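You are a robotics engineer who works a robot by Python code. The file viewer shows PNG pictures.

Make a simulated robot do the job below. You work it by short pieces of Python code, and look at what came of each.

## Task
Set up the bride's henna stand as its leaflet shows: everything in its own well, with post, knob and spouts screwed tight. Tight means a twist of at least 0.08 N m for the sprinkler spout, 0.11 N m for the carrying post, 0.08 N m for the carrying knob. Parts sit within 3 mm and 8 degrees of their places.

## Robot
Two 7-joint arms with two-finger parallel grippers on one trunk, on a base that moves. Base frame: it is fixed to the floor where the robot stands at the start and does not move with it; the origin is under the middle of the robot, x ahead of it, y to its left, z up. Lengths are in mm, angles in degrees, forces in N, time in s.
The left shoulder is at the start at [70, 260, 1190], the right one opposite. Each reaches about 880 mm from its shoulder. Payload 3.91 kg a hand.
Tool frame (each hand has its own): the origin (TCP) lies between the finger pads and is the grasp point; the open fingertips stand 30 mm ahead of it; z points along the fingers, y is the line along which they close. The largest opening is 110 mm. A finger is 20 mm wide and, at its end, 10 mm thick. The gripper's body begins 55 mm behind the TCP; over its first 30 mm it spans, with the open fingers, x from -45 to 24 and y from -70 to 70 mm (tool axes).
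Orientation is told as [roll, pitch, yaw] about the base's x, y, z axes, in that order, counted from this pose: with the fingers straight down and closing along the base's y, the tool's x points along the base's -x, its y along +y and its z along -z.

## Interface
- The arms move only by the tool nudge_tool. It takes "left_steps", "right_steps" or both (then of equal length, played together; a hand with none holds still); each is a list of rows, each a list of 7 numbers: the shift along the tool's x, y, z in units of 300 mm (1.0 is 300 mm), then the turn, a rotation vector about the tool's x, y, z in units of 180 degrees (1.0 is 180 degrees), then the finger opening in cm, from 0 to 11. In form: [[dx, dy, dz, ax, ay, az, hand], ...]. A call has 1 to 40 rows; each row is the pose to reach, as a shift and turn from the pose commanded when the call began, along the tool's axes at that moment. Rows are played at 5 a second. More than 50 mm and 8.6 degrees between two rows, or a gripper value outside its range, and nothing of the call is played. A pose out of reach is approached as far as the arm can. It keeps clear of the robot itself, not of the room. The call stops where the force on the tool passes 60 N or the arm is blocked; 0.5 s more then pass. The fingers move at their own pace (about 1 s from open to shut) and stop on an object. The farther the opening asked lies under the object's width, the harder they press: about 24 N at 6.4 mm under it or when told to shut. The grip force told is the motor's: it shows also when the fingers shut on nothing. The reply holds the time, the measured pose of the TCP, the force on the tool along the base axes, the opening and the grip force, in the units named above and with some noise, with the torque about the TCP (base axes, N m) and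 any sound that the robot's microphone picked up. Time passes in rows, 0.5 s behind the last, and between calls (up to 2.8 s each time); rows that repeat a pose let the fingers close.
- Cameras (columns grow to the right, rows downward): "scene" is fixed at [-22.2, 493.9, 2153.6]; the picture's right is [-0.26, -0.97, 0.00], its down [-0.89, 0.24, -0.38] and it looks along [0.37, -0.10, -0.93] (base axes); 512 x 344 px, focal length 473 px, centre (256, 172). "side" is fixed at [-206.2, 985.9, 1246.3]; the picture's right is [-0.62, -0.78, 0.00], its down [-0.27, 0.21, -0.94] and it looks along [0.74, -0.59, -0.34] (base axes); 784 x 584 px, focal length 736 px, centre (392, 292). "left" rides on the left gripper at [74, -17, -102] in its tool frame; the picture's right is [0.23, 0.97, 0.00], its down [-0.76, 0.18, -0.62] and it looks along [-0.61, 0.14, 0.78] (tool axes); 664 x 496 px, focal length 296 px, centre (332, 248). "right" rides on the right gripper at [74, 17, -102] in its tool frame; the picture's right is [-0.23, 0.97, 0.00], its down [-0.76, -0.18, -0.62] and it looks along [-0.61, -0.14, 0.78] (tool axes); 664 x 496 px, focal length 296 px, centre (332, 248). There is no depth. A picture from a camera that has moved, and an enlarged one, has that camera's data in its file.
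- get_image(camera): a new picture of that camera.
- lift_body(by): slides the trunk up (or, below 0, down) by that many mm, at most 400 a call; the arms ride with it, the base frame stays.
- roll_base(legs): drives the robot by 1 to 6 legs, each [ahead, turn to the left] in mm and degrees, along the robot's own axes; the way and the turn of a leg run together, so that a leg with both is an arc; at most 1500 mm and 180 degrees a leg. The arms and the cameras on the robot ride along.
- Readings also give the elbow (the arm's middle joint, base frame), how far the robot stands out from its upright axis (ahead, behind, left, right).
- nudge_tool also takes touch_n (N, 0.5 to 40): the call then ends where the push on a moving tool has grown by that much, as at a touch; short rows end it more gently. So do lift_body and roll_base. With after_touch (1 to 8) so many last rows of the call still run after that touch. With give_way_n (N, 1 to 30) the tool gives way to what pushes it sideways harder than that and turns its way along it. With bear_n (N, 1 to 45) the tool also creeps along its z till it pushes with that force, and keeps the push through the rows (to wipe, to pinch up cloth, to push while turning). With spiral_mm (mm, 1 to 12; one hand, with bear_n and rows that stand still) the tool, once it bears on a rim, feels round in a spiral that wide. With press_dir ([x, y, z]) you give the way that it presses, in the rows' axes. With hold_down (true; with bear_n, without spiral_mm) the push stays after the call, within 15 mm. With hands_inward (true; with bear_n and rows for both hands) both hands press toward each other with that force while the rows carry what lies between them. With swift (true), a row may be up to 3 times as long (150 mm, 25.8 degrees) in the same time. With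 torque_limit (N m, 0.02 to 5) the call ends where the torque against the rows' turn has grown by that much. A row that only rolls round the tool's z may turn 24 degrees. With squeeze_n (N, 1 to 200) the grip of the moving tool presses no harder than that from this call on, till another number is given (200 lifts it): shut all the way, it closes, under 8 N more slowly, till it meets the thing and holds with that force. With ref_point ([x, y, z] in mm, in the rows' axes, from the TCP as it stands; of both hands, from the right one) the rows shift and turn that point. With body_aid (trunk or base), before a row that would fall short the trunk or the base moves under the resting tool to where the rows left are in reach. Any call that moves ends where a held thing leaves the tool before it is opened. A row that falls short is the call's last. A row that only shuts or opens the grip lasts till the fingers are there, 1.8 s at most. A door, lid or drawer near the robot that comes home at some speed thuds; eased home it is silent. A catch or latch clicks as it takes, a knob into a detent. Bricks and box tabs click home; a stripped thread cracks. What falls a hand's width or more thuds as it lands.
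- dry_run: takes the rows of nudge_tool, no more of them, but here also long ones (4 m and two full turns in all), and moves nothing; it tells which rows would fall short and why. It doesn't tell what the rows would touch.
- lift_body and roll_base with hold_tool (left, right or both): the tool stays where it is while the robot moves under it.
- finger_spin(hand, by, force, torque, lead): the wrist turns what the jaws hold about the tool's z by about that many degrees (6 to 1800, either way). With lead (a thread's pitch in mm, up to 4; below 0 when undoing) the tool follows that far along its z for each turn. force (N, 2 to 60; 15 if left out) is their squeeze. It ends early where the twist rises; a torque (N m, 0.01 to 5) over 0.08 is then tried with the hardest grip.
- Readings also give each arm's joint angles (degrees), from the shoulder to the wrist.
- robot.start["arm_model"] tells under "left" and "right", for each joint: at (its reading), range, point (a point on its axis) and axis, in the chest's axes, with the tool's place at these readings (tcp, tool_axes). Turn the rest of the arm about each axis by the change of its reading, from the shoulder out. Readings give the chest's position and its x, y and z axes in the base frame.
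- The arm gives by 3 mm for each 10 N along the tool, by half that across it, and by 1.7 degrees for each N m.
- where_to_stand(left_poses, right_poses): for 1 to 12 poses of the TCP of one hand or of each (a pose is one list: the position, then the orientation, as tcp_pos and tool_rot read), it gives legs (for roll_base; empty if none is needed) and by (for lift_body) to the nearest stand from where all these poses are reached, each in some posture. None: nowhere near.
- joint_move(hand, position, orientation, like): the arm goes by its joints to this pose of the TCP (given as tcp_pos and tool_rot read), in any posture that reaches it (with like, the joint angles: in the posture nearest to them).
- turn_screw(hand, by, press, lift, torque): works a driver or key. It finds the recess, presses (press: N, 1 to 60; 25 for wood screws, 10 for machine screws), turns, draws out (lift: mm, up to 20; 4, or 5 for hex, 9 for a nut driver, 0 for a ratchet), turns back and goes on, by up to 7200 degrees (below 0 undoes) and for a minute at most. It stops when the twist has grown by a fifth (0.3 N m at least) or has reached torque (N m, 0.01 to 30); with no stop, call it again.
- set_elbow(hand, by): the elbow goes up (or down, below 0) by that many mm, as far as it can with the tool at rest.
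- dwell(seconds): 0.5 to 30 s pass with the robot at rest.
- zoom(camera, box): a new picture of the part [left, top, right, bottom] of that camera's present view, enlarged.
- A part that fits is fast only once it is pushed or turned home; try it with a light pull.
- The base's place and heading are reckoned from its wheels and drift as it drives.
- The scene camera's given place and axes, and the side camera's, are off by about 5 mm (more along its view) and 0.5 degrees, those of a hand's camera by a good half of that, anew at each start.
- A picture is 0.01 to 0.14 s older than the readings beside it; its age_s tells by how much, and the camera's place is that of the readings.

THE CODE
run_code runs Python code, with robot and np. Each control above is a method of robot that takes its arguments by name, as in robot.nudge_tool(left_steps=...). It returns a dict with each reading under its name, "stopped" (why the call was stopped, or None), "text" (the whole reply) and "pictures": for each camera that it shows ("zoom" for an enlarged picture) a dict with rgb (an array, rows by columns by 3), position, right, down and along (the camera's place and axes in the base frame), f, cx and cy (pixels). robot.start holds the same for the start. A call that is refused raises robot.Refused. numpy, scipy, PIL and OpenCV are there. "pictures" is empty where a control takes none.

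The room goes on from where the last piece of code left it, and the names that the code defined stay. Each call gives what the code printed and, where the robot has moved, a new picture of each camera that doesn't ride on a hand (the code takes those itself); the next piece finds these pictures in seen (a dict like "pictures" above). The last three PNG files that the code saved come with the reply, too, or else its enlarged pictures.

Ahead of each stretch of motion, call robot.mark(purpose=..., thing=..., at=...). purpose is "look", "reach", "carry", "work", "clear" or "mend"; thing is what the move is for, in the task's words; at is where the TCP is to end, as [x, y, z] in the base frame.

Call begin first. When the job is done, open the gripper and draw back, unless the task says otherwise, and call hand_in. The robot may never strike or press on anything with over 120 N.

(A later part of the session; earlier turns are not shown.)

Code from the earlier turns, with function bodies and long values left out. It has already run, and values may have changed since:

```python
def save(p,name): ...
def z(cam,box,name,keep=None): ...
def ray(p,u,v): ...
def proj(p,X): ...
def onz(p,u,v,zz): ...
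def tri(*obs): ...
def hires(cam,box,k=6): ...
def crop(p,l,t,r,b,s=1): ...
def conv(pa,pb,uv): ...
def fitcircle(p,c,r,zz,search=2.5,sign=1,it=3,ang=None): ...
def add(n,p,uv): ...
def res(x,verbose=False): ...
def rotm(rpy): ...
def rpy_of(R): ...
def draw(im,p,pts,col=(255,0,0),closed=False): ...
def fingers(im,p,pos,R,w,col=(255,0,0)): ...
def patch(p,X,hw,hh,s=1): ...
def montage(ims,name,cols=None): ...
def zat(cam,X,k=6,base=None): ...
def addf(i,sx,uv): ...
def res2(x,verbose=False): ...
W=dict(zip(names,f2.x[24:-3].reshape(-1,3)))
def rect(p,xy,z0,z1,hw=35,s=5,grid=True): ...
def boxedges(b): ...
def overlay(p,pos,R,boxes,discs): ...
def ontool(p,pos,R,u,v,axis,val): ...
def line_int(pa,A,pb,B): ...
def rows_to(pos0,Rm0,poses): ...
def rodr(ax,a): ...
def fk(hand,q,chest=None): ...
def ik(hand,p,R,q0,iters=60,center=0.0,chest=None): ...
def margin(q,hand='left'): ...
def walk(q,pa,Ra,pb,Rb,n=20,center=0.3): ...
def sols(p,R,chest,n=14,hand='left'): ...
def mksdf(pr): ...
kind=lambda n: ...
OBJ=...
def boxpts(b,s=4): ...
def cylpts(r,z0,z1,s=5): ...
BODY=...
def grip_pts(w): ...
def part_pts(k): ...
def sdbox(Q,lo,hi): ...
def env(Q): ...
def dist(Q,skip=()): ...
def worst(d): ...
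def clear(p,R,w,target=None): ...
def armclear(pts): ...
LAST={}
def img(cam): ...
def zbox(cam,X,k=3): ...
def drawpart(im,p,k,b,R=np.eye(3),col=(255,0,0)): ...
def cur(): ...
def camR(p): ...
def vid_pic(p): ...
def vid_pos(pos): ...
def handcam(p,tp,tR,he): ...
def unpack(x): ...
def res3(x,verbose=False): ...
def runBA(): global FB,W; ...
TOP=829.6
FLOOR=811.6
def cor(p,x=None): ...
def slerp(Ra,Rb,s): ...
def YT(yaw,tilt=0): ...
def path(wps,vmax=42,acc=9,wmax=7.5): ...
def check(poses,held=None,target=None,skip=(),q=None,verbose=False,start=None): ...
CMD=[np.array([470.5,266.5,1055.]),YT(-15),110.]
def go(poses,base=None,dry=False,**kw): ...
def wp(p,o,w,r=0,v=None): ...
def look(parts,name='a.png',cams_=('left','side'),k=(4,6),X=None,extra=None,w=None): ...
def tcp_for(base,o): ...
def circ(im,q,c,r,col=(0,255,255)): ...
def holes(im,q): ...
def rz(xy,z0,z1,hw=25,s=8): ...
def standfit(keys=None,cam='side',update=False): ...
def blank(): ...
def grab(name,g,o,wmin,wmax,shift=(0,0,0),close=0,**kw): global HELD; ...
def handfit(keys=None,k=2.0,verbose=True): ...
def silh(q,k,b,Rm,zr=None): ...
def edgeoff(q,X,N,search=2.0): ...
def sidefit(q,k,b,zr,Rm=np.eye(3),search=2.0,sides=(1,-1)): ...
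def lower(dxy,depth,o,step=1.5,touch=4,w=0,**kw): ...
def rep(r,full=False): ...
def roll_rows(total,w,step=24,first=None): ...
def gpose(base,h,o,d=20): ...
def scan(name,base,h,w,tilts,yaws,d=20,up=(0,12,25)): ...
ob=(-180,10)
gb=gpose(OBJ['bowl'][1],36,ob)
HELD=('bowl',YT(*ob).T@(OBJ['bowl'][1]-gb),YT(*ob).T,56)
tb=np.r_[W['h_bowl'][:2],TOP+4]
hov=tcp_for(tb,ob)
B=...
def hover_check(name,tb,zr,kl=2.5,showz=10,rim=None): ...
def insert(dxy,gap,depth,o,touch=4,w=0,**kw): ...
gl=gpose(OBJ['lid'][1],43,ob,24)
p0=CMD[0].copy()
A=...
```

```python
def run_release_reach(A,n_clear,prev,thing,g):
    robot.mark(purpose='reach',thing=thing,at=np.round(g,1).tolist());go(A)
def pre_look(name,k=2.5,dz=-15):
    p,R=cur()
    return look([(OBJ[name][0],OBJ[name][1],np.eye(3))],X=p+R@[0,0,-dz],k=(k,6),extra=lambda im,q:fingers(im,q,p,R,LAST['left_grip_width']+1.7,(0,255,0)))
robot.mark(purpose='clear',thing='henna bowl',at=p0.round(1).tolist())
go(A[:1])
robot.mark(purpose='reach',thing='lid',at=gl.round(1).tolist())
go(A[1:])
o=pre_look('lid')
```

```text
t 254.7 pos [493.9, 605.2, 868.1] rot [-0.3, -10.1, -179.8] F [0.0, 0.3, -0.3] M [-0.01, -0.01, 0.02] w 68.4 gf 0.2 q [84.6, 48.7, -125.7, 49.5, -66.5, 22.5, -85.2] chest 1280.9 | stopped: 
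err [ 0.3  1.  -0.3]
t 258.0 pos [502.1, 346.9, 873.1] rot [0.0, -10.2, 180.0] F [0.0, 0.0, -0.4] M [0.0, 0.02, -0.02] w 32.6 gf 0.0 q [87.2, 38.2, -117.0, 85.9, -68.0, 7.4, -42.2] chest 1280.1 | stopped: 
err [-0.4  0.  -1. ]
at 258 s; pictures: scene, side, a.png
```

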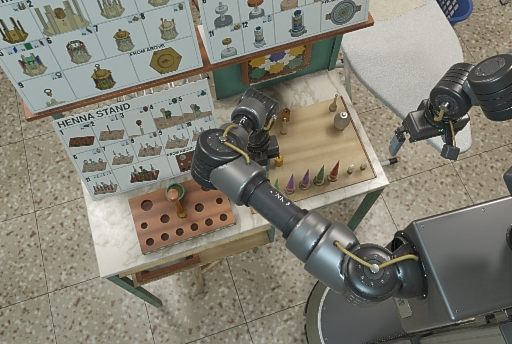

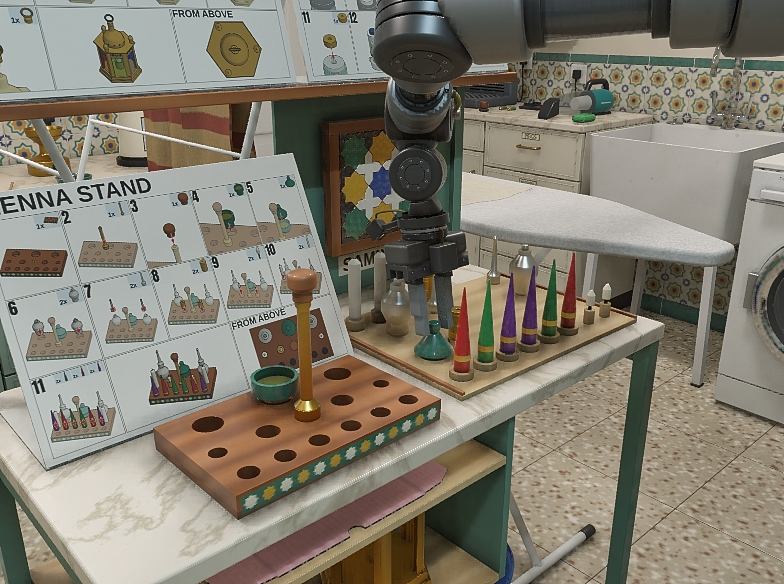

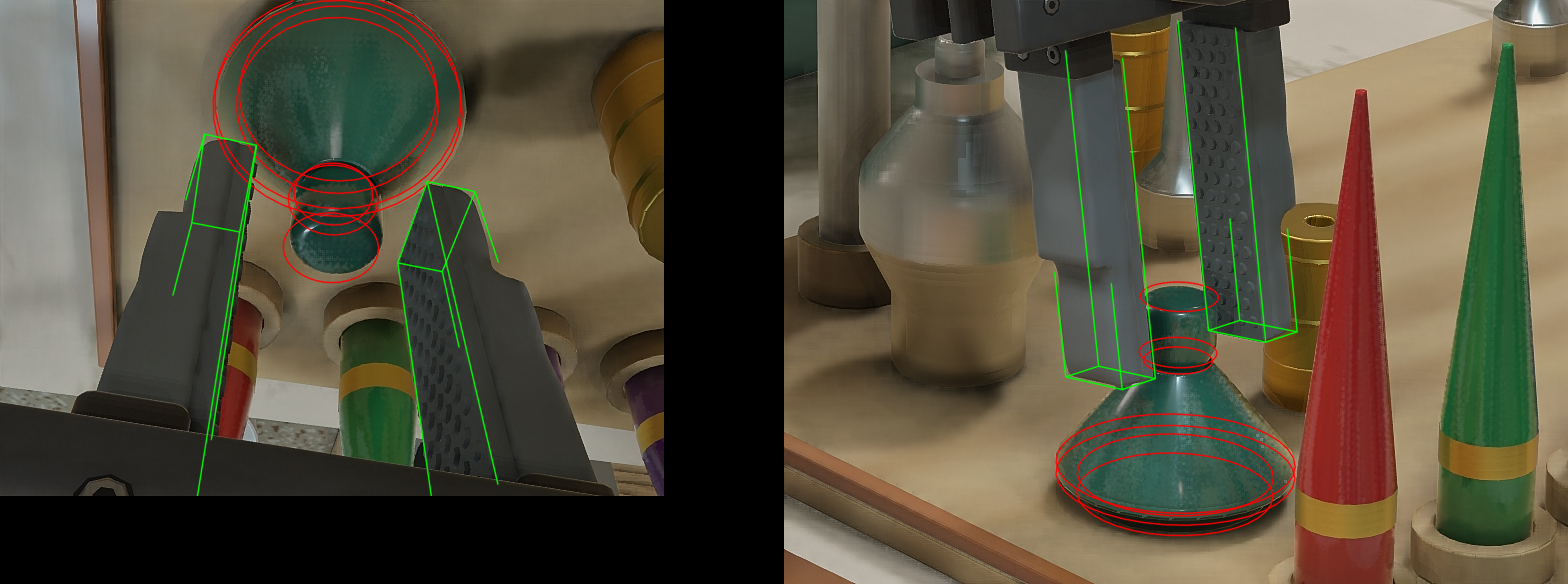

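```python
grab('lid',gl,ob,14,20,shift=(0.2,-0.7,0.3));CMD[0]=gl.copy()
tb=np.r_[W['h_bowl'][:2],FLOOR+46+4];hov=tcp_for(tb,ob)
B=path([wp(gl,ob,0),wp(gl+[0,0,55],ob,0,35,24),wp(hov+[12,-80,28],ob,0,30),wp(hov+[0,0,22],ob,0,18,28),wp(hov,ob,0,0,12)])
check(B,held=HELD,skip=('tray',),start=(gl,YT(*ob),0))
robot.mark(purpose='carry',thing='lid',at=(hov-[0,0,9]).round(1).tolist())
go(B)
tp,ql,qs=hover_check('lid',tb,[(9,32)],showz=5)
```

```text
t 258.6 pos [500.9, 347.1, 873.9] rot [0.0, -10.2, 180.0] F [-0.5, 0.6, 0.3] M [0.04, -0.01, 0.02] w 16.4 gf 24.0 q [87.2, 38.2, -116.9, 86.1, -68.1, 7.3, -42.1] chest 1280.1 | stopped: 
err [-1.8  0.9 -0.5]
13 rows; near: {('held', 'table'): (10.3, 0), ('held', 'bowl'): (4.0, 12)} ; joint margin 7 q end [  92.   52. -122.   54.  -76.   19.  -87.]
t 261.6 pos [494.9, 604.6, 927.9] rot [-0.1, -10.1, 180.0] F [0.5, 0.8, -0.4] M [-0.01, 0.03, -0.03] w 16.4 gf 24.6 q [95.2, 51.1, -131.1, 57.2, -70.0, 23.5, -83.2] chest 1283.0 | stopped: 
err [-0.2  0.  -0.3]
true tcp [494.24 604.66 928.46] vs cmd [-0.81  0.09  0.23] ['c2', 'c6', 'candL', 'candR', 'kohlL', 'sprL', 'sprR']
part base by hand [489.96 604.78 861.83] minus target [-0.93  0.21  0.23]
hand {1: (1.5, 2.5, [-0.75, 0.25, 0.61]), -1: (0.2, 1.5, [-0.59, -0.53, 0.61])}
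side {1: (0.6, 3.5, [-0.13, -0.78, 0.61]), -1: (1.1, 5.4, [0.59, 0.53, 0.61])}
at 262 s; pictures: scene, side, a.png
```

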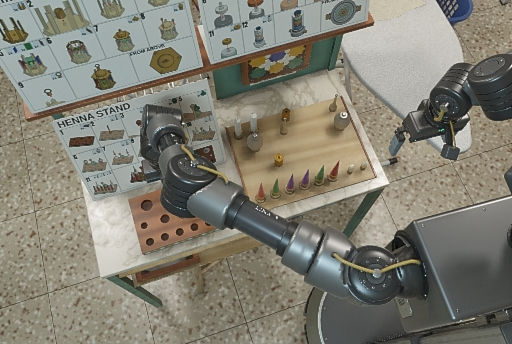

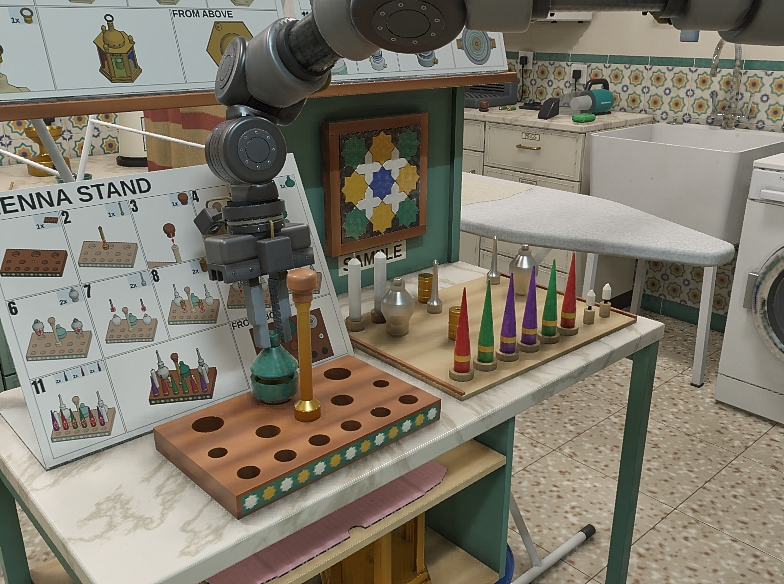

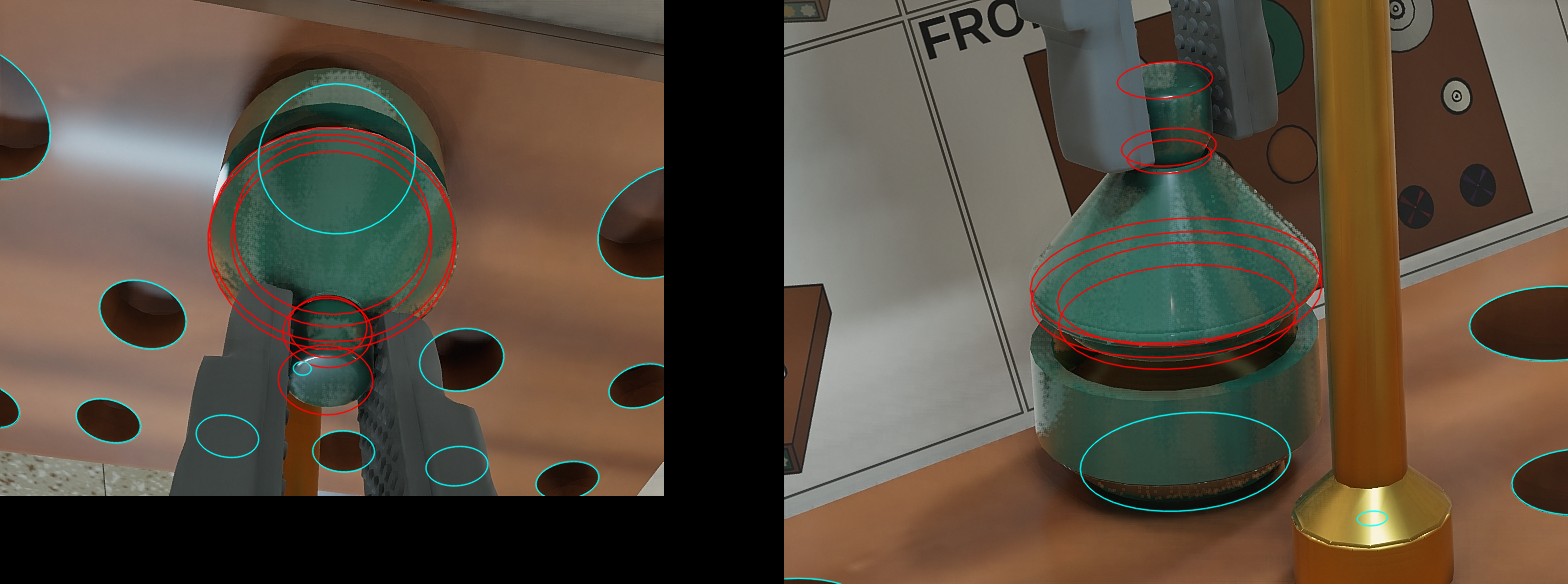

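```python
b=OBJ['bowl'][1]
def arcoff(q,c,r,a0,a1,search=2):
    th=np.radians(np.linspace(a0,a1,30));N=np.stack([np.cos(th),np.sin(th),0*th],1);s,G=edgeoff(q,np.array(c)+r*N,N,search);m=G.mean(0);return round(s[m.argmax()],2),round(m.max()/np.median(m),1)
print('bowl near rim',arcoff(ql,b+[0,0,46],28,-35,35),'lid near rim',arcoff(ql,tp+cur()[1]@HELD[1]+[0,0,5],28,-35,35))
print(sidefit(qs,'bowl',b,[(29,44)]))
o1=arcoff(ql,b+[0,0,46],28,-35,35)[0];o2=arcoff(ql,tp+cur()[1]@HELD[1]+[0,0,5],28,-35,35)[0]
dx=float(np.clip(0.93+o1-o2,0,1.3));print(dx)
r=insert(np.array([dx,-0.1]),4,5,ob,touch=3)
montage([rz(W['h_bowl'],830,910,35,7)],'a.png')
```

```text
bowl near rim (np.float64(-0.1), np.float32(6.8)) lid near rim (np.float64(0.2), np.float32(9.9))
{1: (np.float64(0.7), 4.2, array([-0.51, -0.86,  0.  ])), -1: (np.float64(0.7), 1.5, array([0.45, 0.89, 0.  ]))}
0.6300000000000001
t 263.8 pos [495.2, 604.2, 917.9] rot [0.0, -10.2, -180.1] F [-0.1, 0.2, 0.5] M [0.01, 0.05, 0.01] w 16.4 gf 23.7 q [93.4, 50.4, -131.0, 55.7, -68.8, 24.0, -83.2] chest 1282.9 | stopped: stopped in row 7 (left hand): the force on the tool changed by as much as was asked; the commanded pose now li
went down 10.3 of 9
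at 264 s; pictures: scene, side, a.png
```

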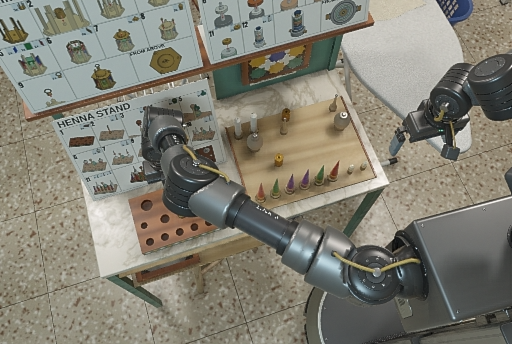

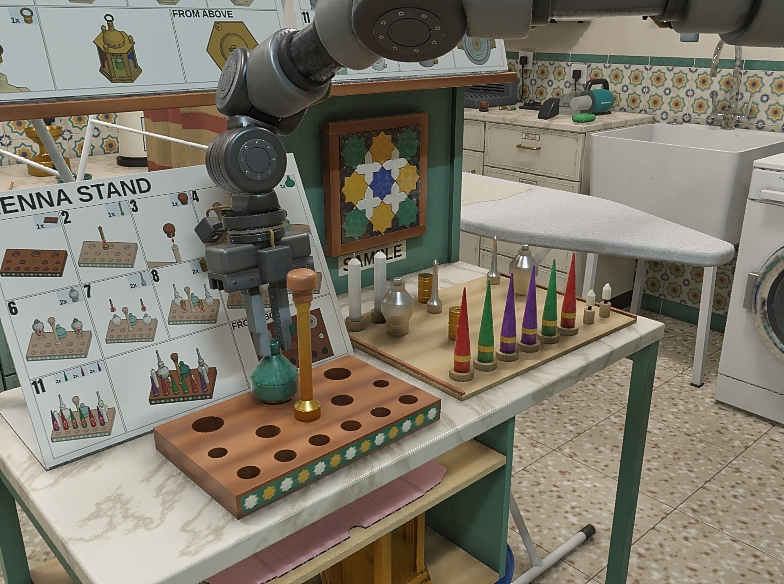

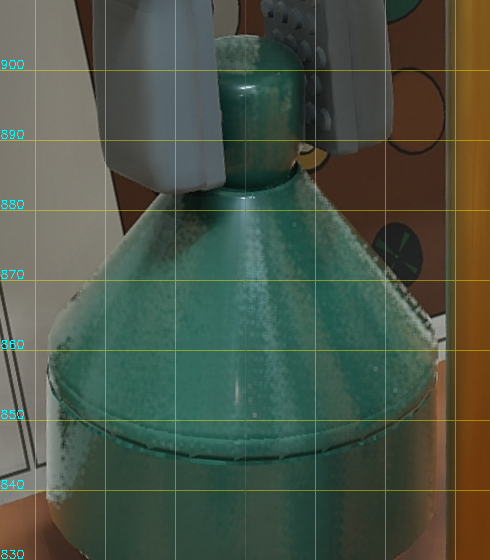

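```python
OBJ['lid']=('lid',np.r_[W['h_bowl'][:2],FLOOR+40.5])
print('sprA');scan('sprA',OBJ['sprA'][1],41,64,(0,10),range(-210,31,30))
print('sprB');scan('sprB',OBJ['sprB'][1],41,64,(0,10),range(-210,31,30))
print('sprL');scan('sprA',np.r_[W['h_sprL'][:2],FLOOR],41,60,(0,10),range(-210,61,30))
print('sprR');scan('sprA',np.r_[W['h_sprR'][:2],FLOOR],41,60,(0,10),range(-210,61,30))
blank()
```

```text
sprA
tilt 0: -210:5(candA) -180:22(candA) -150:14(candB) -120:-1(candB) -90:-4(candB) -60:6(candA) -30:5(candA) 0:8(candB) 30:7(candB) 
tilt 10: -210:2(candA) -180:9(candA) -150:2(candB) -120:-7(candB) -90:-4(candB) -60:6(candA) -30:12(candA) 0:22(candB) 30:14(candB) 
sprB
tilt 0: -210:42(spout) -180:50(spout) -150:44(spout) -120:21(spout) -90:12(spout) -60:18(spout) -30:31(spout) 0:35(spout) 30:31(spout) 
tilt 10: -210:29(spout) -180:37(spout) -150:31(spout) -120:14(spout) -90:12(spout) -60:20(spout) -30:41(spout) 0:49(spout) 30:44(spout) 
sprL
tilt 0: -210:28(lid) -180:22(lid) -150:23(lid) -120:39(lid) -90:41(knob) -60:34(knob) -30:28(lid) 0:22(lid) 30:2(knob) 60:-4(knob) 
tilt 10: -210:26(lid) -180:22(lid) -150:22(bowl) -120:52(lid) -90:57(knob) -60:48(knob) -30:28(lid) 0:22(lid) 30:0(knob) 60:-12(knob) 
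sprR
tilt 0: -210:27(lid) -180:23(lid) -150:24(lid) -120:33(knob) -90:10(knob) -60:-8(knob) -30:27(lid) 0:23(lid) 30:24(lid) 60:33(knob) 
tilt 10: -210:27(lid) -180:23(lid) -150:26(lid) -120:30(knob) -90:11(knob) -60:-12(knob) -30:24(knob) 0:22(knob) 30:23(lid) 60:42(knob)
at 264 s; pictures: a.png
```

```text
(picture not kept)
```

```python
def ok_run(A,**kw):
    assert len(A)<=40;return go(A,**kw)
def check(poses,held=None,target=None,skip=(),q=None,start=None,lim=3.0):
    q=np.array(LAST['left_joint angles']) if q is None else q;ch=np.array([0.4,0.2,LAST['chest position'][2]])
    best={};mm=99;hp=None;sk=set(skip)|{target}
    if held:hp=part_pts(OBJ[held[0]][0])@held[2].T+held[1];sk.add(held[0])
    prev=start
    for i,(p,R,w) in enumerate(poses):
        sub=[(p,R,w)] if prev is None else [(prev[0]*(1-s)+p*s,slerp(prev[1],R,s),prev[2]*(1-s)+w*s) for s in(1/3,2/3,1)]
        for pp,RR,ww in sub:
            if held:ww=held[3]
            items=[('body',dist(BODY@RR.T+pp,{held[0]} if held else ())),('fing',dist(grip_pts(ww)@RR.T+pp,set(skip)|({held[0]} if held else set())))]
            if held:items.append(('held',dist(hp@RR.T+pp,sk|{'table'})))
            for a,d in items:
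                for k,v in d.items():
                    if v<best.get((a,k),(12,))[0]:best[(a,k)]=(round(float(v),1),i)
        prev=(p,R,w)
        q,e,pts=ik('left',p,R,q,25,0.2,ch);ac=armclear(pts);mm=min(mm,margin(q))
        if ac[0]<best.get(('arm',ac[1]),(30,))[0]:best[('arm',ac[1])]=(ac[0],i)
        if e>1:best[('ik',i)]=(-round(e,1),i)
    print(len(poses),'rows; near:',{a+'-'+str(k):v for (a,k),v in best.items()},'; joint margin',round(mm),'q end',q.round(0))
    global MINCL;MINCL=min([v[0] for v in best.values()]+[99])
    return q
os_=(-180,0);g=gpose(OBJ['sprA'][1],41,os_);p0=CMD[0].copy()
A=path([wp(p0,ob,30),wp(p0+[4,0,30],ob,30,12,20),wp(p0+[14,-70,50],ob,45,30),wp(g+[-5,5,85],os_,64,30),wp(g+[0,0,35],os_,64,5,25),wp(g,os_,64,0,16)])
qq=check(A,target='sprA');assert MINCL>3
robot.mark(purpose='clear',thing='lid',at=p0.round(1).tolist());go([(p0,YT(*ob),30)])
robot.mark(purpose='reach',thing='sprinkler',at=g.round(1).tolist());go(A)
o=pre_look('sprA',2)
```

```text
15 rows; near: {'fing-lid': (6.0, 0), 'arm-shelf': (28.9, 14), 'fing-sprA': (7.0, 12)} ; joint margin 7 q end [  82.   33. -108.   69.  -66.    2.  -52.]
t 264.4 pos [495.3, 604.5, 917.4] rot [0.0, -10.0, 180.0] F [-0.3, -0.8, -0.3] M [-0.02, -0.01, -0.01] w 30.3 gf 0.1 q [93.4, 50.3, -131.0, 55.6, -68.8, 24.0, -83.3] chest 1282.9 | stopped: 
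err [-0.2  0.1 -0.5]
t 267.8 pos [589.4, 336.2, 867.6] rot [0.0, -0.3, -179.9] F [0.4, -0.5, -0.7] M [0.01, -0.01, -0.01] w 64.3 gf 0.0 q [85.9, 31.5, -117.0, 70.6, -61.4, 6.1, -48.4] chest 1283.3 | stopped: 
err [-1.5 -1.  -0.9]
at 268 s; pictures: scene, side, a.png
```

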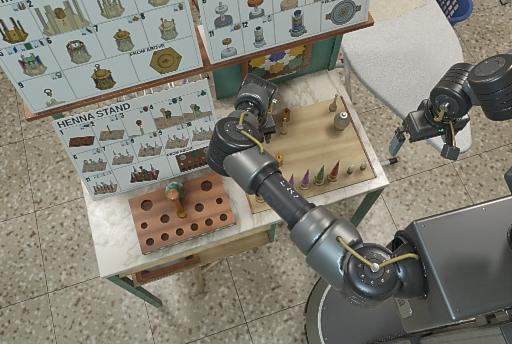

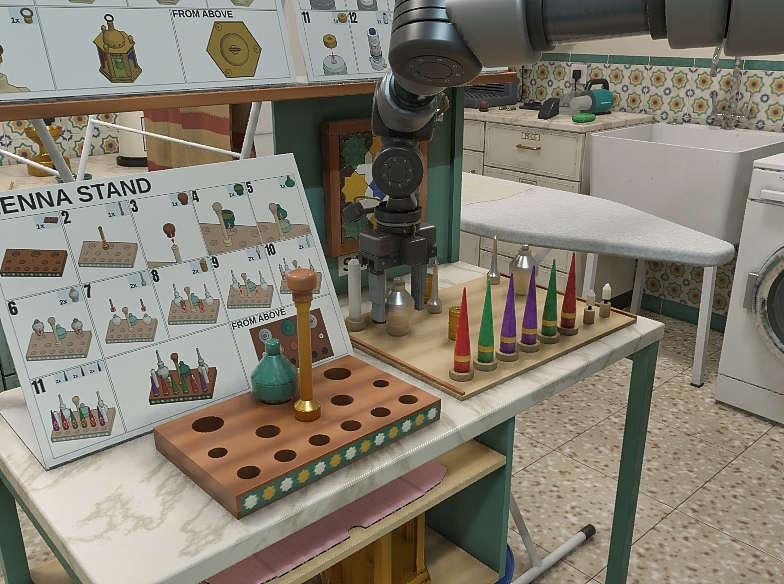

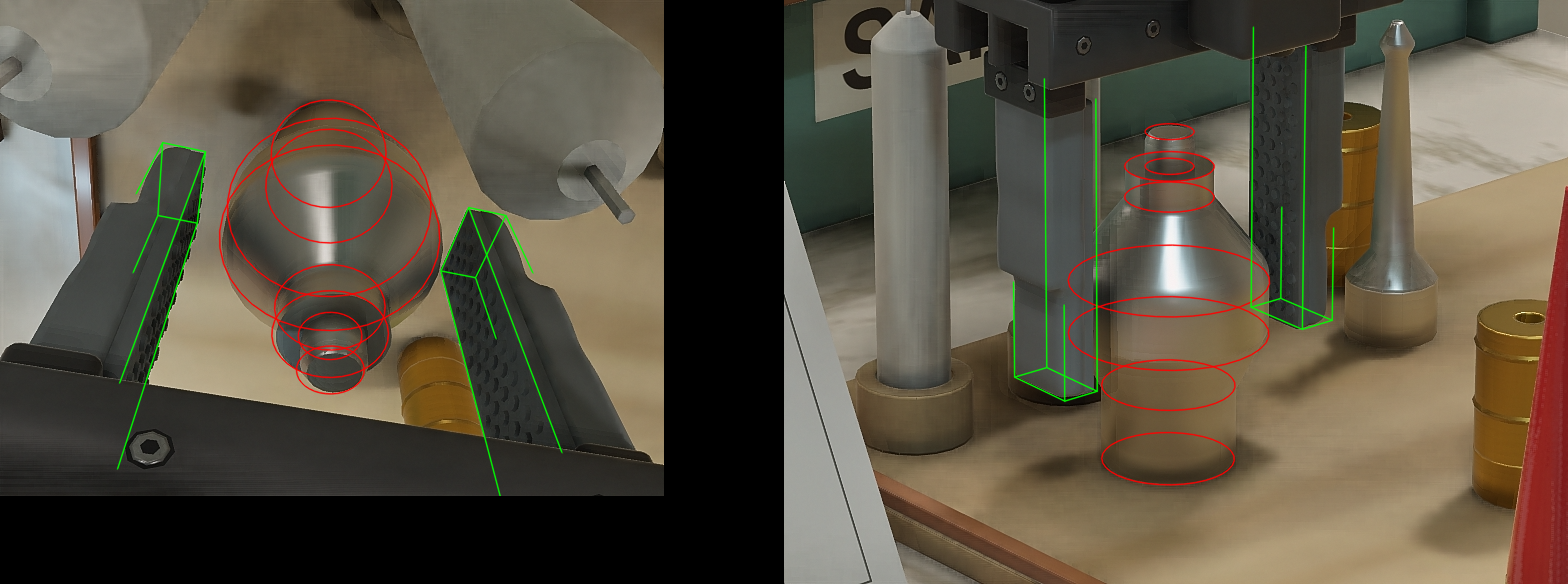

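```python
def grab(name,g,o,wmin,wmax,shift=(0,0,0),close=0,**kw):
    global HELD
    p=CMD[0]+np.array(shift,float);rows=[(p,YT(*o),close)]
    if np.linalg.norm(shift)>0.8:rows=[(p,YT(*o),CMD[2])]+rows
    go(rows,**kw);CMD[0]=np.array(g,float)
    w=LAST['left_grip_width'];assert wmin<w<wmax,w
    HELD=(name,YT(*o).T@(OBJ[name][1]-g),YT(*o).T,w+1.5)
def hover_check(name,tb,zr,kl=2.5,showz=10,arcs=(),sides=('side',)):
    tp=handfit();R=cur()[1];hb=tp+R@HELD[1];k=OBJ[name][0];Rh=R@HELD[2]
    print('part base by hand minus target',(hb-tb).round(2))
    ql=zat('left',tb+[0,0,showz],kl);ql['tp']=tp;ql=cor(ql);qs=cor(zat('side',tb+[0,0,showz],6))
    for nm,q in(('hand',ql),('side',qs)):
        try:s=sidefit(q,k,hb,zr,Rh);print(nm,{a:(float(b[0]),b[1],b[2].tolist()) for a,b in s.items()})
        except Exception as e:print(nm,'no outline')
    d=ql['position']-hb;az=np.degrees(np.arctan2(d[1],d[0]))
    for r,zz in arcs:print('near arc',r,zz,'toward az',round(az),[float(x) for x in arcoff(ql,hb+Rh@[0,0,zz],r,az-30,az+30)])
    ims=[]
    for q in(ql,qs):
        im=q['rgb'].copy();drawpart(im,q,k,hb,Rh);holes(im,q);ims.append(im)
    montage(ims,'a.png');return tp,ql,qs
grab('sprA',g,os_,46,52,shift=(1.3,0.3,0.4))
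tb=np.r_[W['h_sprL'][:2],TOP+4];hov=tcp_for(tb,os_)
B=path([wp(g,os_,0),wp(g+[0,0,28],os_,0,14,22),wp(g+[-60,70,105],os_,0,50),wp(hov+[18,-110,92],os_,0,30),wp(hov+[0,0,88],os_,0,36,32),wp(hov+[0,0,25],os_,0,5,26),wp(hov,os_,0,0,12)])
check(B,held=HELD,skip=('tray',),start=(g,YT(*os_),0));assert MINCL>3
robot.mark(purpose='carry',thing='sprinkler',at=(hov-[0,0,22]).round(1).tolist());go(B)
tp,ql,qs=hover_check('sprA',tb,[(1,19),(35,47)],showz=20,arcs=[(16.7,0)])
```

```text
t 269.1 pos [591.8, 337.8, 868.4] rot [0.1, -0.2, -180.0] F [-0.1, -0.2, -1.1] M [0.0, -0.01, -0.01] w 48.8 gf 24.0 q [85.9, 31.5, -117.0, 70.3, -61.2, 6.2, -48.8] chest 1283.3 | stopped: 
err [-0.4  0.3 -0.5]
19 rows; near: {'arm-shelf': (29.4, 0), 'held-stand': (4.0, 18)} ; joint margin 9 q end [  80.   57. -110.   37.  -68.   19. -105.]
t 273.4 pos [483.6, 695.4, 894.7] rot [0.1, -0.1, -180.0] F [-0.3, 0.3, -0.2] M [-0.01, 0.01, -0.01] w 48.8 gf 23.8 q [86.4, 56.7, -127.3, 43.4, -58.4, 26.6, -95.0] chest 1282.8 | stopped: 
err [ 1.7 -0.7  0.1]
true tcp [483.05 695.89 894.3 ] vs cmd [ 1.16 -0.18 -0.3 ] ['sprR']
part base by hand minus target [ 1.05 -0.29 -0.3 ]
hand {1: (1.0, 2.9, [0.01, 1.0, -0.0]), -1: (-0.5, 2.3, [0.5, -0.87, 0.0])}
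side {1: (0.0, 3.1, [-0.41, -0.91, 0.0]), -1: (0.4, 2.6, [0.36, 0.93, -0.0])}
near arc 16.7 0 toward az 15 [1.2, 5.599999904632568]
at 273 s; pictures: scene, side, a.png
```

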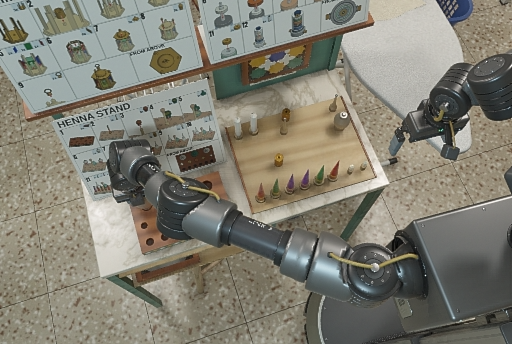

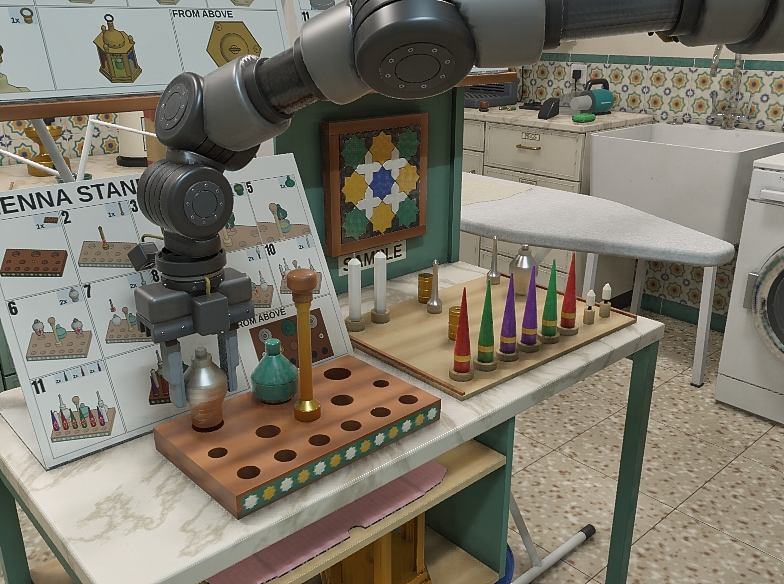

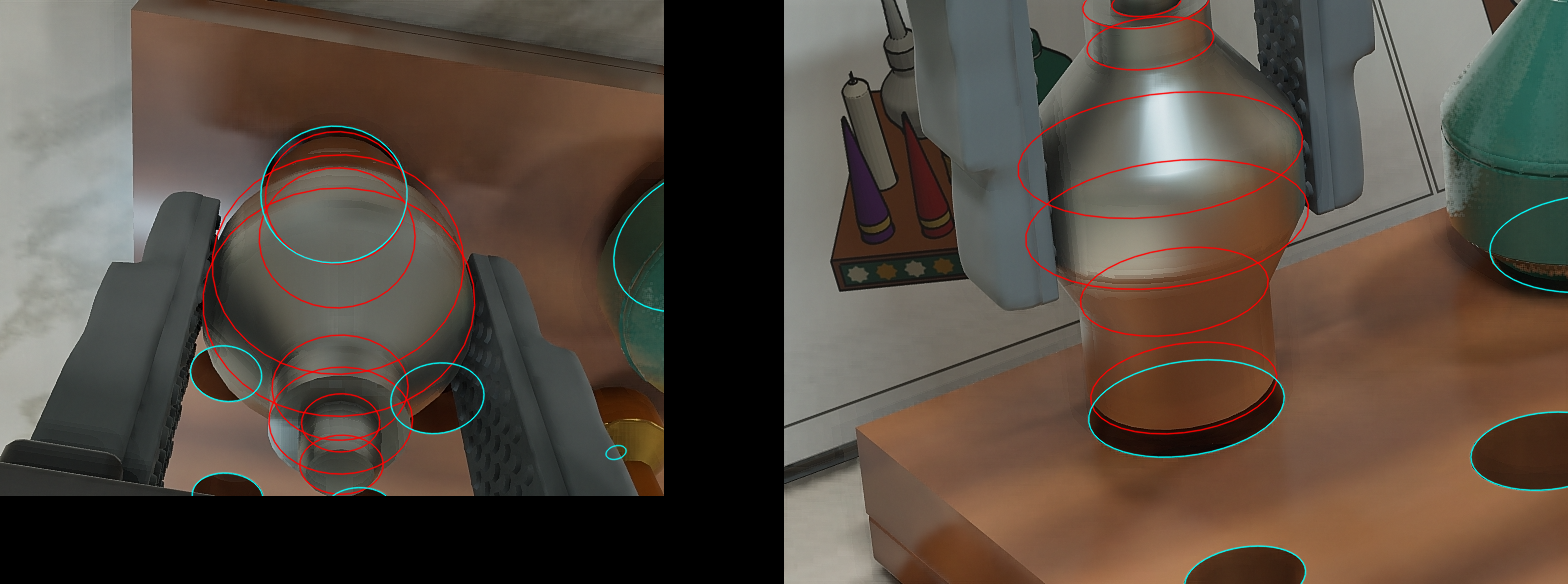

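```python
r=insert(np.array([-0.7,0.0]),4,18,os_)
montage([rz(W['h_sprL'],815,905,35,6)],'a.png')
```

```text
t 276.0 pos [482.8, 696.2, 871.8] rot [0.1, -0.2, -180.0] F [-0.4, 0.3, -0.8] M [-0.01, -0.02, 0.03] w 48.8 gf 24.1 q [82.2, 55.0, -127.0, 40.1, -55.5, 28.4, -94.4] chest 1282.8 | stopped: stopped in row 10 (left hand): the force on the tool changed by as much as was asked; the commanded pose now l
went down 22.8 of 22
at 276 s; pictures: scene, side, a.png
```

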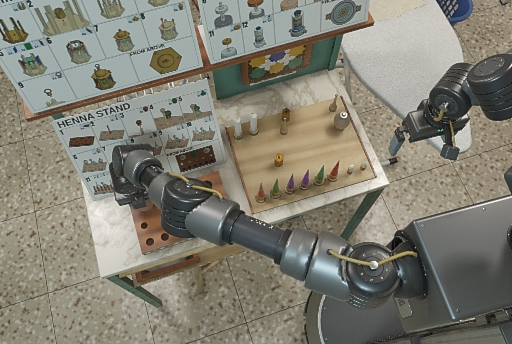

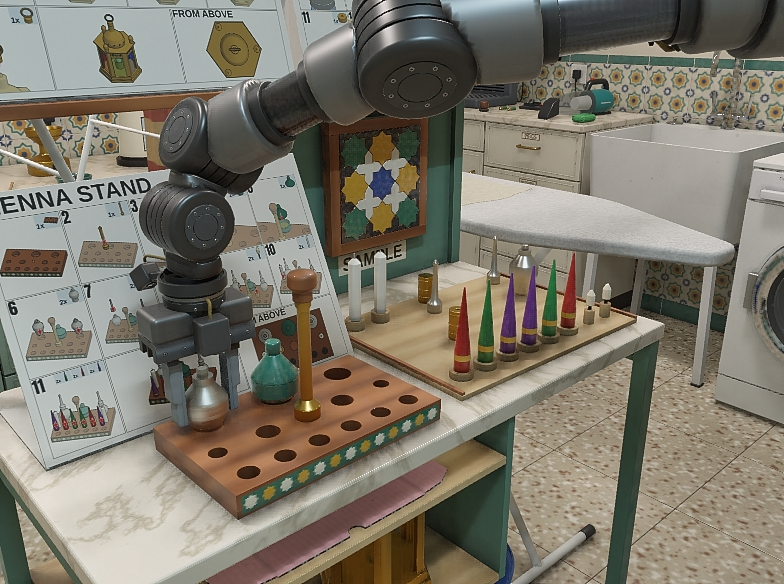

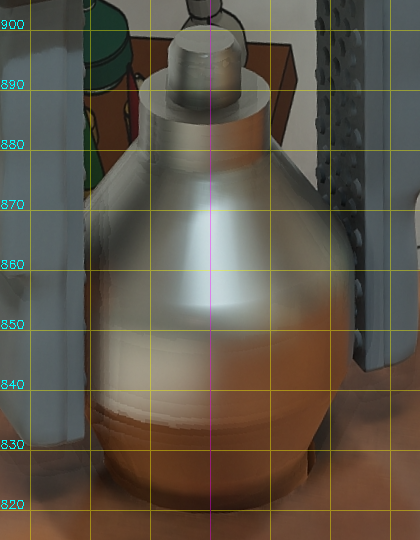

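```python
def dry(A):
    t=robot.dry_run(left_steps=rows_to(CMD[0],CMD[1],A))['text'];print('dry:',t);return 'every row' in t
OBJ['sprA']=('spr',np.r_[W['h_sprL'][:2],FLOOR])
g=gpose(OBJ['sprB'][1],41,os_);p0=CMD[0].copy()
A=path([wp(p0,os_,62),wp(p0+[0,0,72],os_,62,8,24),wp(p0+[24,-60,85],os_,62,30),wp(p0+[45,-300,105],os_,64,50),wp(g+[-12,20,105],os_,64,40),wp(g+[0,0,50],os_,64,8,25),wp(g,os_,64,0,16)])
qq=check(A,target='sprB');assert MINCL>3 and dry(A)
robot.mark(purpose='clear',thing='sprinkler',at=p0.round(1).tolist());go([(p0,YT(*os_),62)])
robot.mark(purpose='reach',thing='sprinkler',at=g.round(1).tolist());go(A)
o=pre_look('sprB',2)
```

```text
26 rows; near: {'fing-sprA': (6.0, 0), 'fing-sprB': (7.0, 23)} ; joint margin 11 q end [  82.   -2. -111.   55.  -68.    5.  -31.]
dry: every row is in reach
t 276.5 pos [482.9, 696.5, 871.7] rot [0.1, -0.1, -180.0] F [0.0, 0.1, 0.3] M [0.01, 0.01, 0.0] w 61.4 gf 0.0 q [82.1, 54.9, -127.1, 39.8, -55.4, 28.6, -94.5] chest 1282.9 | stopped: 
err [ 1.2  0.4 -0.1]
t 282.2 pos [591.9, 57.4, 869.1] rot [-0.1, 0.0, -180.0] F [-1.0, 0.3, -0.7] M [0.0, 0.01, 0.0] w 63.8 gf 0.0 q [84.1, -2.5, -116.9, 56.7, -64.4, 8.9, -27.2] chest 1284.4 | stopped: 
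err [ 0.3 -0.6  0.6]
at 282 s; pictures: scene, side, a.png
```

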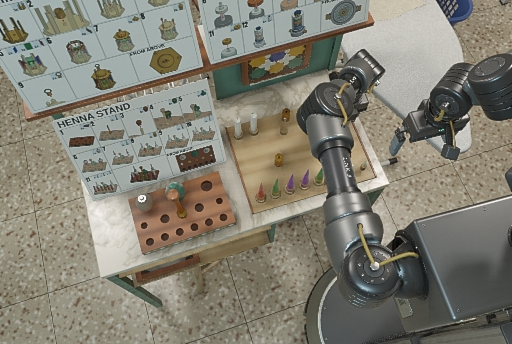

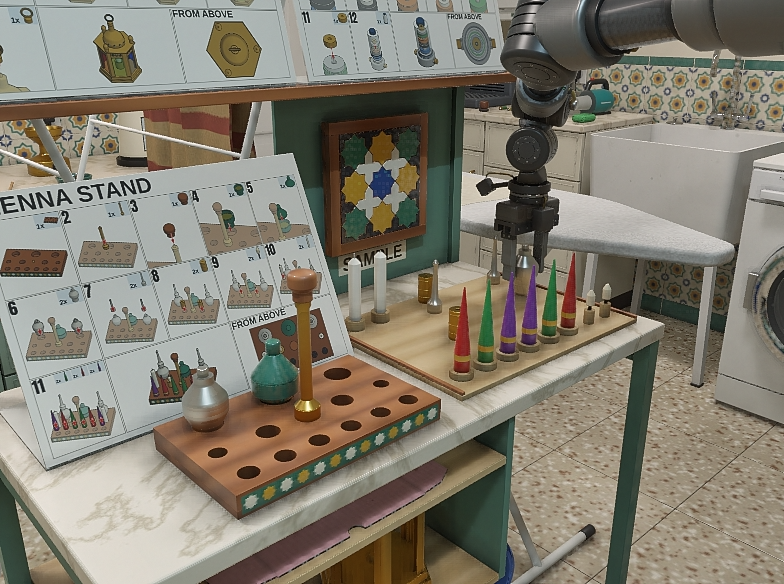

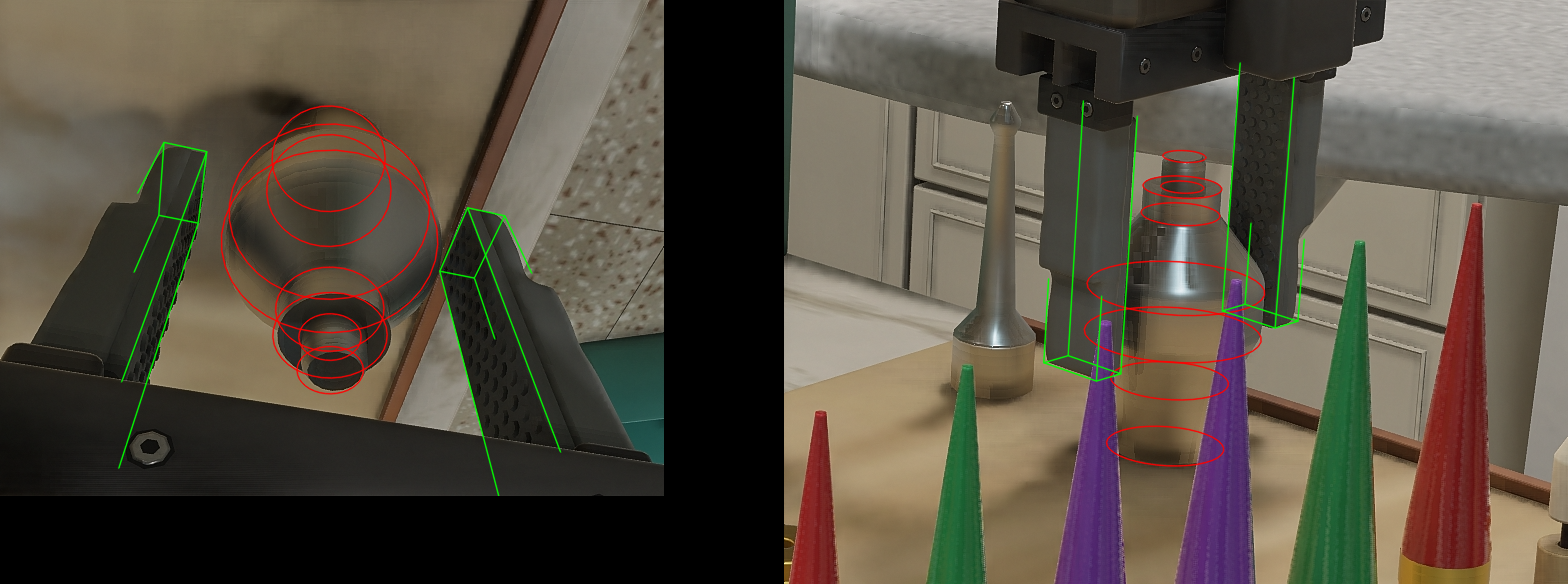

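```python
grab('sprB',g,os_,46,52)
tb=np.r_[W['h_sprR'][:2],TOP+4];hov=tcp_for(tb,os_)
B=path([wp(g,os_,0),wp(g+[0,0,28],os_,0,14,22),wp(g+[-35,80,72],os_,0,50),wp(hov+[0,0,45],os_,0,36),wp(hov,os_,0,0,14)])
check(B,held=HELD,skip=('tray',),start=(g,YT(*os_),0));assert MINCL>3
robot.mark(purpose='carry',thing='sprinkler',at=(hov-[0,0,22]).round(1).tolist());go(B)
tp,ql,qs=hover_check('sprB',tb,[(1,19),(35,47)],showz=25,arcs=[(11,78)])
```

```text
t 283.3 pos [592.0, 57.6, 868.7] rot [-0.2, 0.0, -180.0] F [0.4, -0.3, -0.5] M [0.05, -0.02, 0.03] w 48.3 gf 23.6 q [84.0, -2.6, -117.0, 56.6, -64.4, 8.9, -27.3] chest 1284.5 | stopped: 
err [ 0.4 -0.4  0.2]
18 rows; near: {'held-stand': (4.0, 17)} ; joint margin 14 q end [  83.   59. -107.   82.  -68.   -0.  -67.]
t 287.4 pos [495.9, 513.3, 894.3] rot [-0.1, 0.0, -180.0] F [0.5, -0.4, -1.6] M [-0.03, 0.0, 0.02] w 48.3 gf 24.4 q [91.9, 57.4, -122.0, 84.0, -59.9, 3.8, -62.5] chest 1284.8 | stopped: 
err [-0.   0.6 -0.3]
true tcp [495.99 513.63 894.53] vs cmd [ 0.07  0.89 -0.07] ['c1']
part base by hand minus target [ 0.07  1.   -0.07]
hand {1: (0.9, 2.8, [0.01, 1.0, 0.0]), -1: (0.2, 13.0, [0.5, -0.87, -0.0])}
side {1: (-0.2, 5.5, [-0.58, -0.81, -0.0]), -1: (0.3, 6.7, [0.54, 0.84, 0.0])}
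near arc 11 78 toward az 14 [0.5, 8.5]
at 287 s; pictures: scene, side, a.png
```

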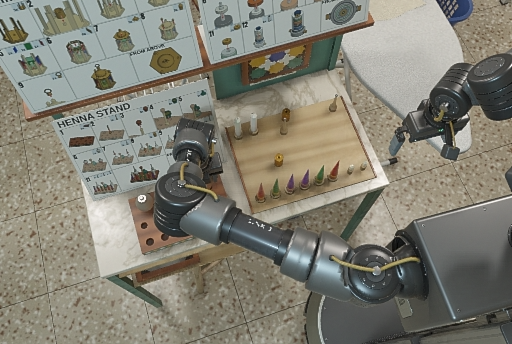

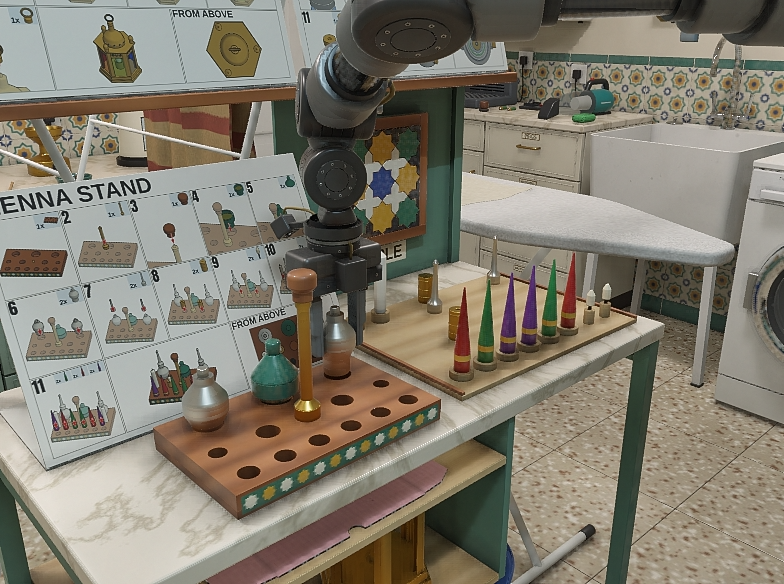

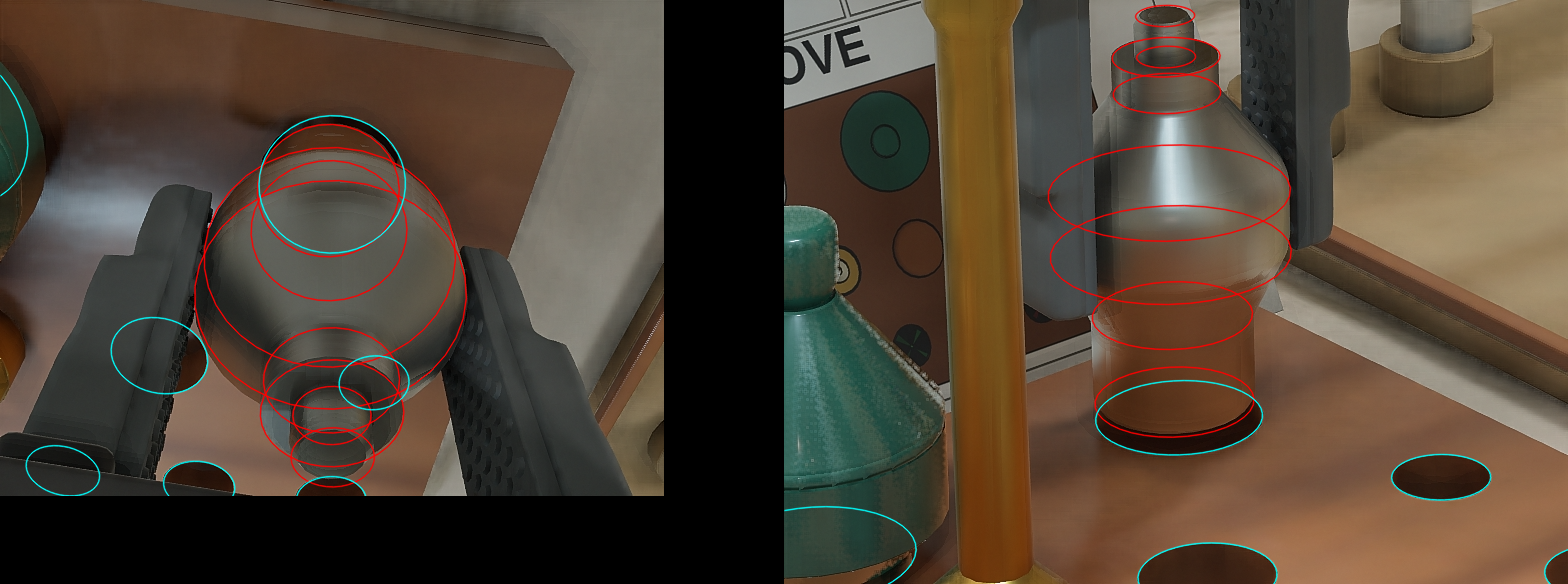

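```python
r=insert(np.array([-0.4,-1.0]),4,18,os_)
montage([rz(W['h_sprR'],815,905,35,5),rz(W['h_sprL'],815,905,35,5)],'a.png')
OBJ['sprB']=('spr',np.r_[W['h_sprR'][:2],FLOOR])
print('A');scan('spoutA',OBJ['spoutA'][1],12,36,(0,),range(-210,31,30),d=25.5)
print('B');scan('spoutB',OBJ['spoutB'][1],12,36,(0,),range(-210,31,30),d=25.5)
for k in('h_sprL','h_sprR'):print(k);scan('spoutA',np.r_[W[k][:2],FLOOR+78],12,36,(0,),range(-330,31,30),d=25.5,up=(0,))
for yy in(-180,-120,-60,0):
    s=sols(gpose(OBJ['spoutB'][1],12,(yy,0),25.5),YT(yy),np.array([.4,.2,1285]),6);print(yy,[(round(a[0]),a[1].round(0).tolist(),armclear(a[2])) for a in s[:2]])
```

```text
t 290.0 pos [496.3, 513.3, 873.6] rot [-0.1, 0.0, -180.0] F [-0.5, -0.3, -1.4] M [0.02, 0.0, 0.02] w 48.3 gf 23.7 q [88.8, 56.2, -121.8, 81.8, -57.4, 3.6, -63.0] chest 1284.8 | stopped: stopped in row 10 (left hand): the force on the tool changed by as much as was asked; the commanded pose now l
went down 21.0 of 22
A
tilt 0: -210:26(kohlB) -180:21(kohlB) -150:6(kohlB) -120:-2(kohlB) -90:-2(kohlB) -60:15(kohlB) -30:26(kohlB) 0:21(kohlB) 30:6(kohlB) 
B
tilt 0: -210:28(board) -180:26(board) -150:45(board) -120:68(board) -90:72(board) -60:68(board) -30:76(board) 0:82(board) 30:76(board) 
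h_sprL
tilt 0: -330:10(sprA) -300:10(sprA) -270:10(sprA) -240:10(sprA) -210:10(sprA) -180:10(sprA) -150:10(sprA) -120:10(sprA) -90:10(sprA) -60:10(sprA) -30:10(sprA) 0:10(sprA) 30:10(sprA) 
h_sprR
tilt 0: -330:10(sprB) -300:10(sprB) -270:10(sprB) -240:10(sprB) -210:10(sprB) -180:10(sprB) -150:10(sprB) -120:10(sprB) -90:10(sprB) -60:10(sprB) -30:10(sprB) 0:10(sprB) 30:10(sprB) 
-180 [(1, [59.0, -22.0, -0.0, 18.0, 44.0, -74.0, 156.0], (38.5, 'spoutB'))]
-120 []
-60 []
0 [(12, [58.0, -11.0, -15.0, 24.0, -41.0, -79.0, 57.0], (38.5, 'spoutB')), (9, [49.0, -14.0, -12.0, 39.0, -6.0, -89.0, 24.0], (38.5, 'spoutB'))]
at 290 s; pictures: scene, side, a.png
```

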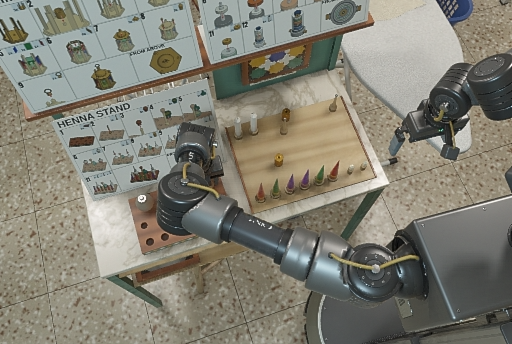

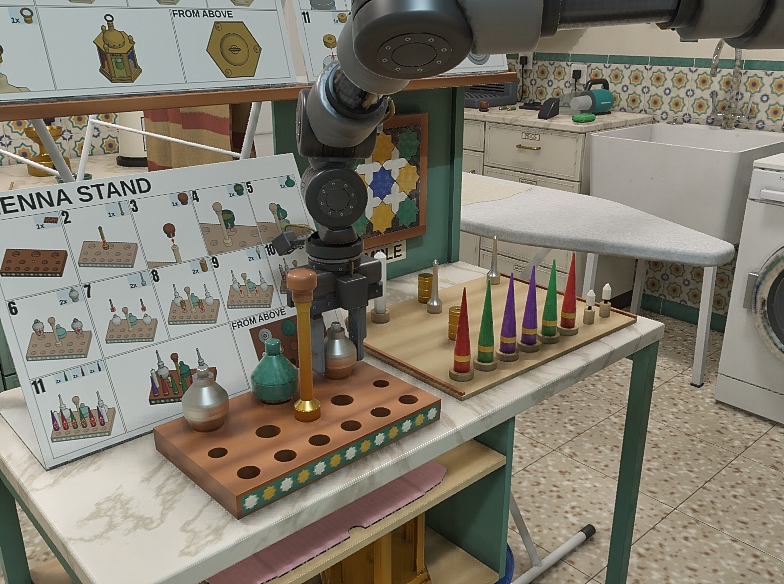

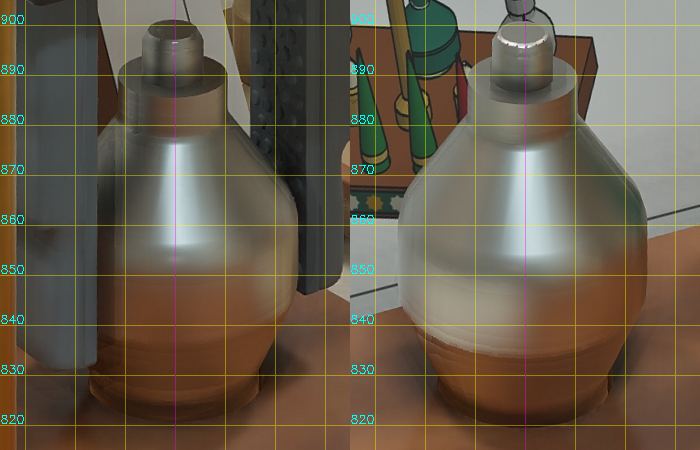

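```python
g=gpose(OBJ['spoutA'][1],12,os_,25);p0=CMD[0].copy()
A=path([wp(p0,os_,62),wp(p0+[0,0,68],os_,62,8,24),wp(p0+[25,-70,85],os_,50,30),wp(g+[-8,8,112],os_,38,25),wp(g+[0,0,70],os_,38,8,25),wp(g,os_,38,0,16)])
qq=check(A,target='spoutA');print(dry(A));assert MINCL>3
```

```text
19 rows; near: {'fing-sprB': (5.5, 0), 'arm-shelf': (5.9, 13), 'fing-spoutA': (6.5, 17), 'fing-tray': (3.0, 18), 'body-spoutA': (4.0, 18)} ; joint margin 13 q end [  79.   17. -108.   54.  -67.    3.  -50.]
dry: every row is in reach
True
Traceback (most recent call last):
  File "code63", line 4, in <module>
    qq=check(A,target='spoutA');print(dry(A));assert MINCL>3
                                                     ^^^^^^^
AssertionError
at 290 s; pictures: scene, side
```

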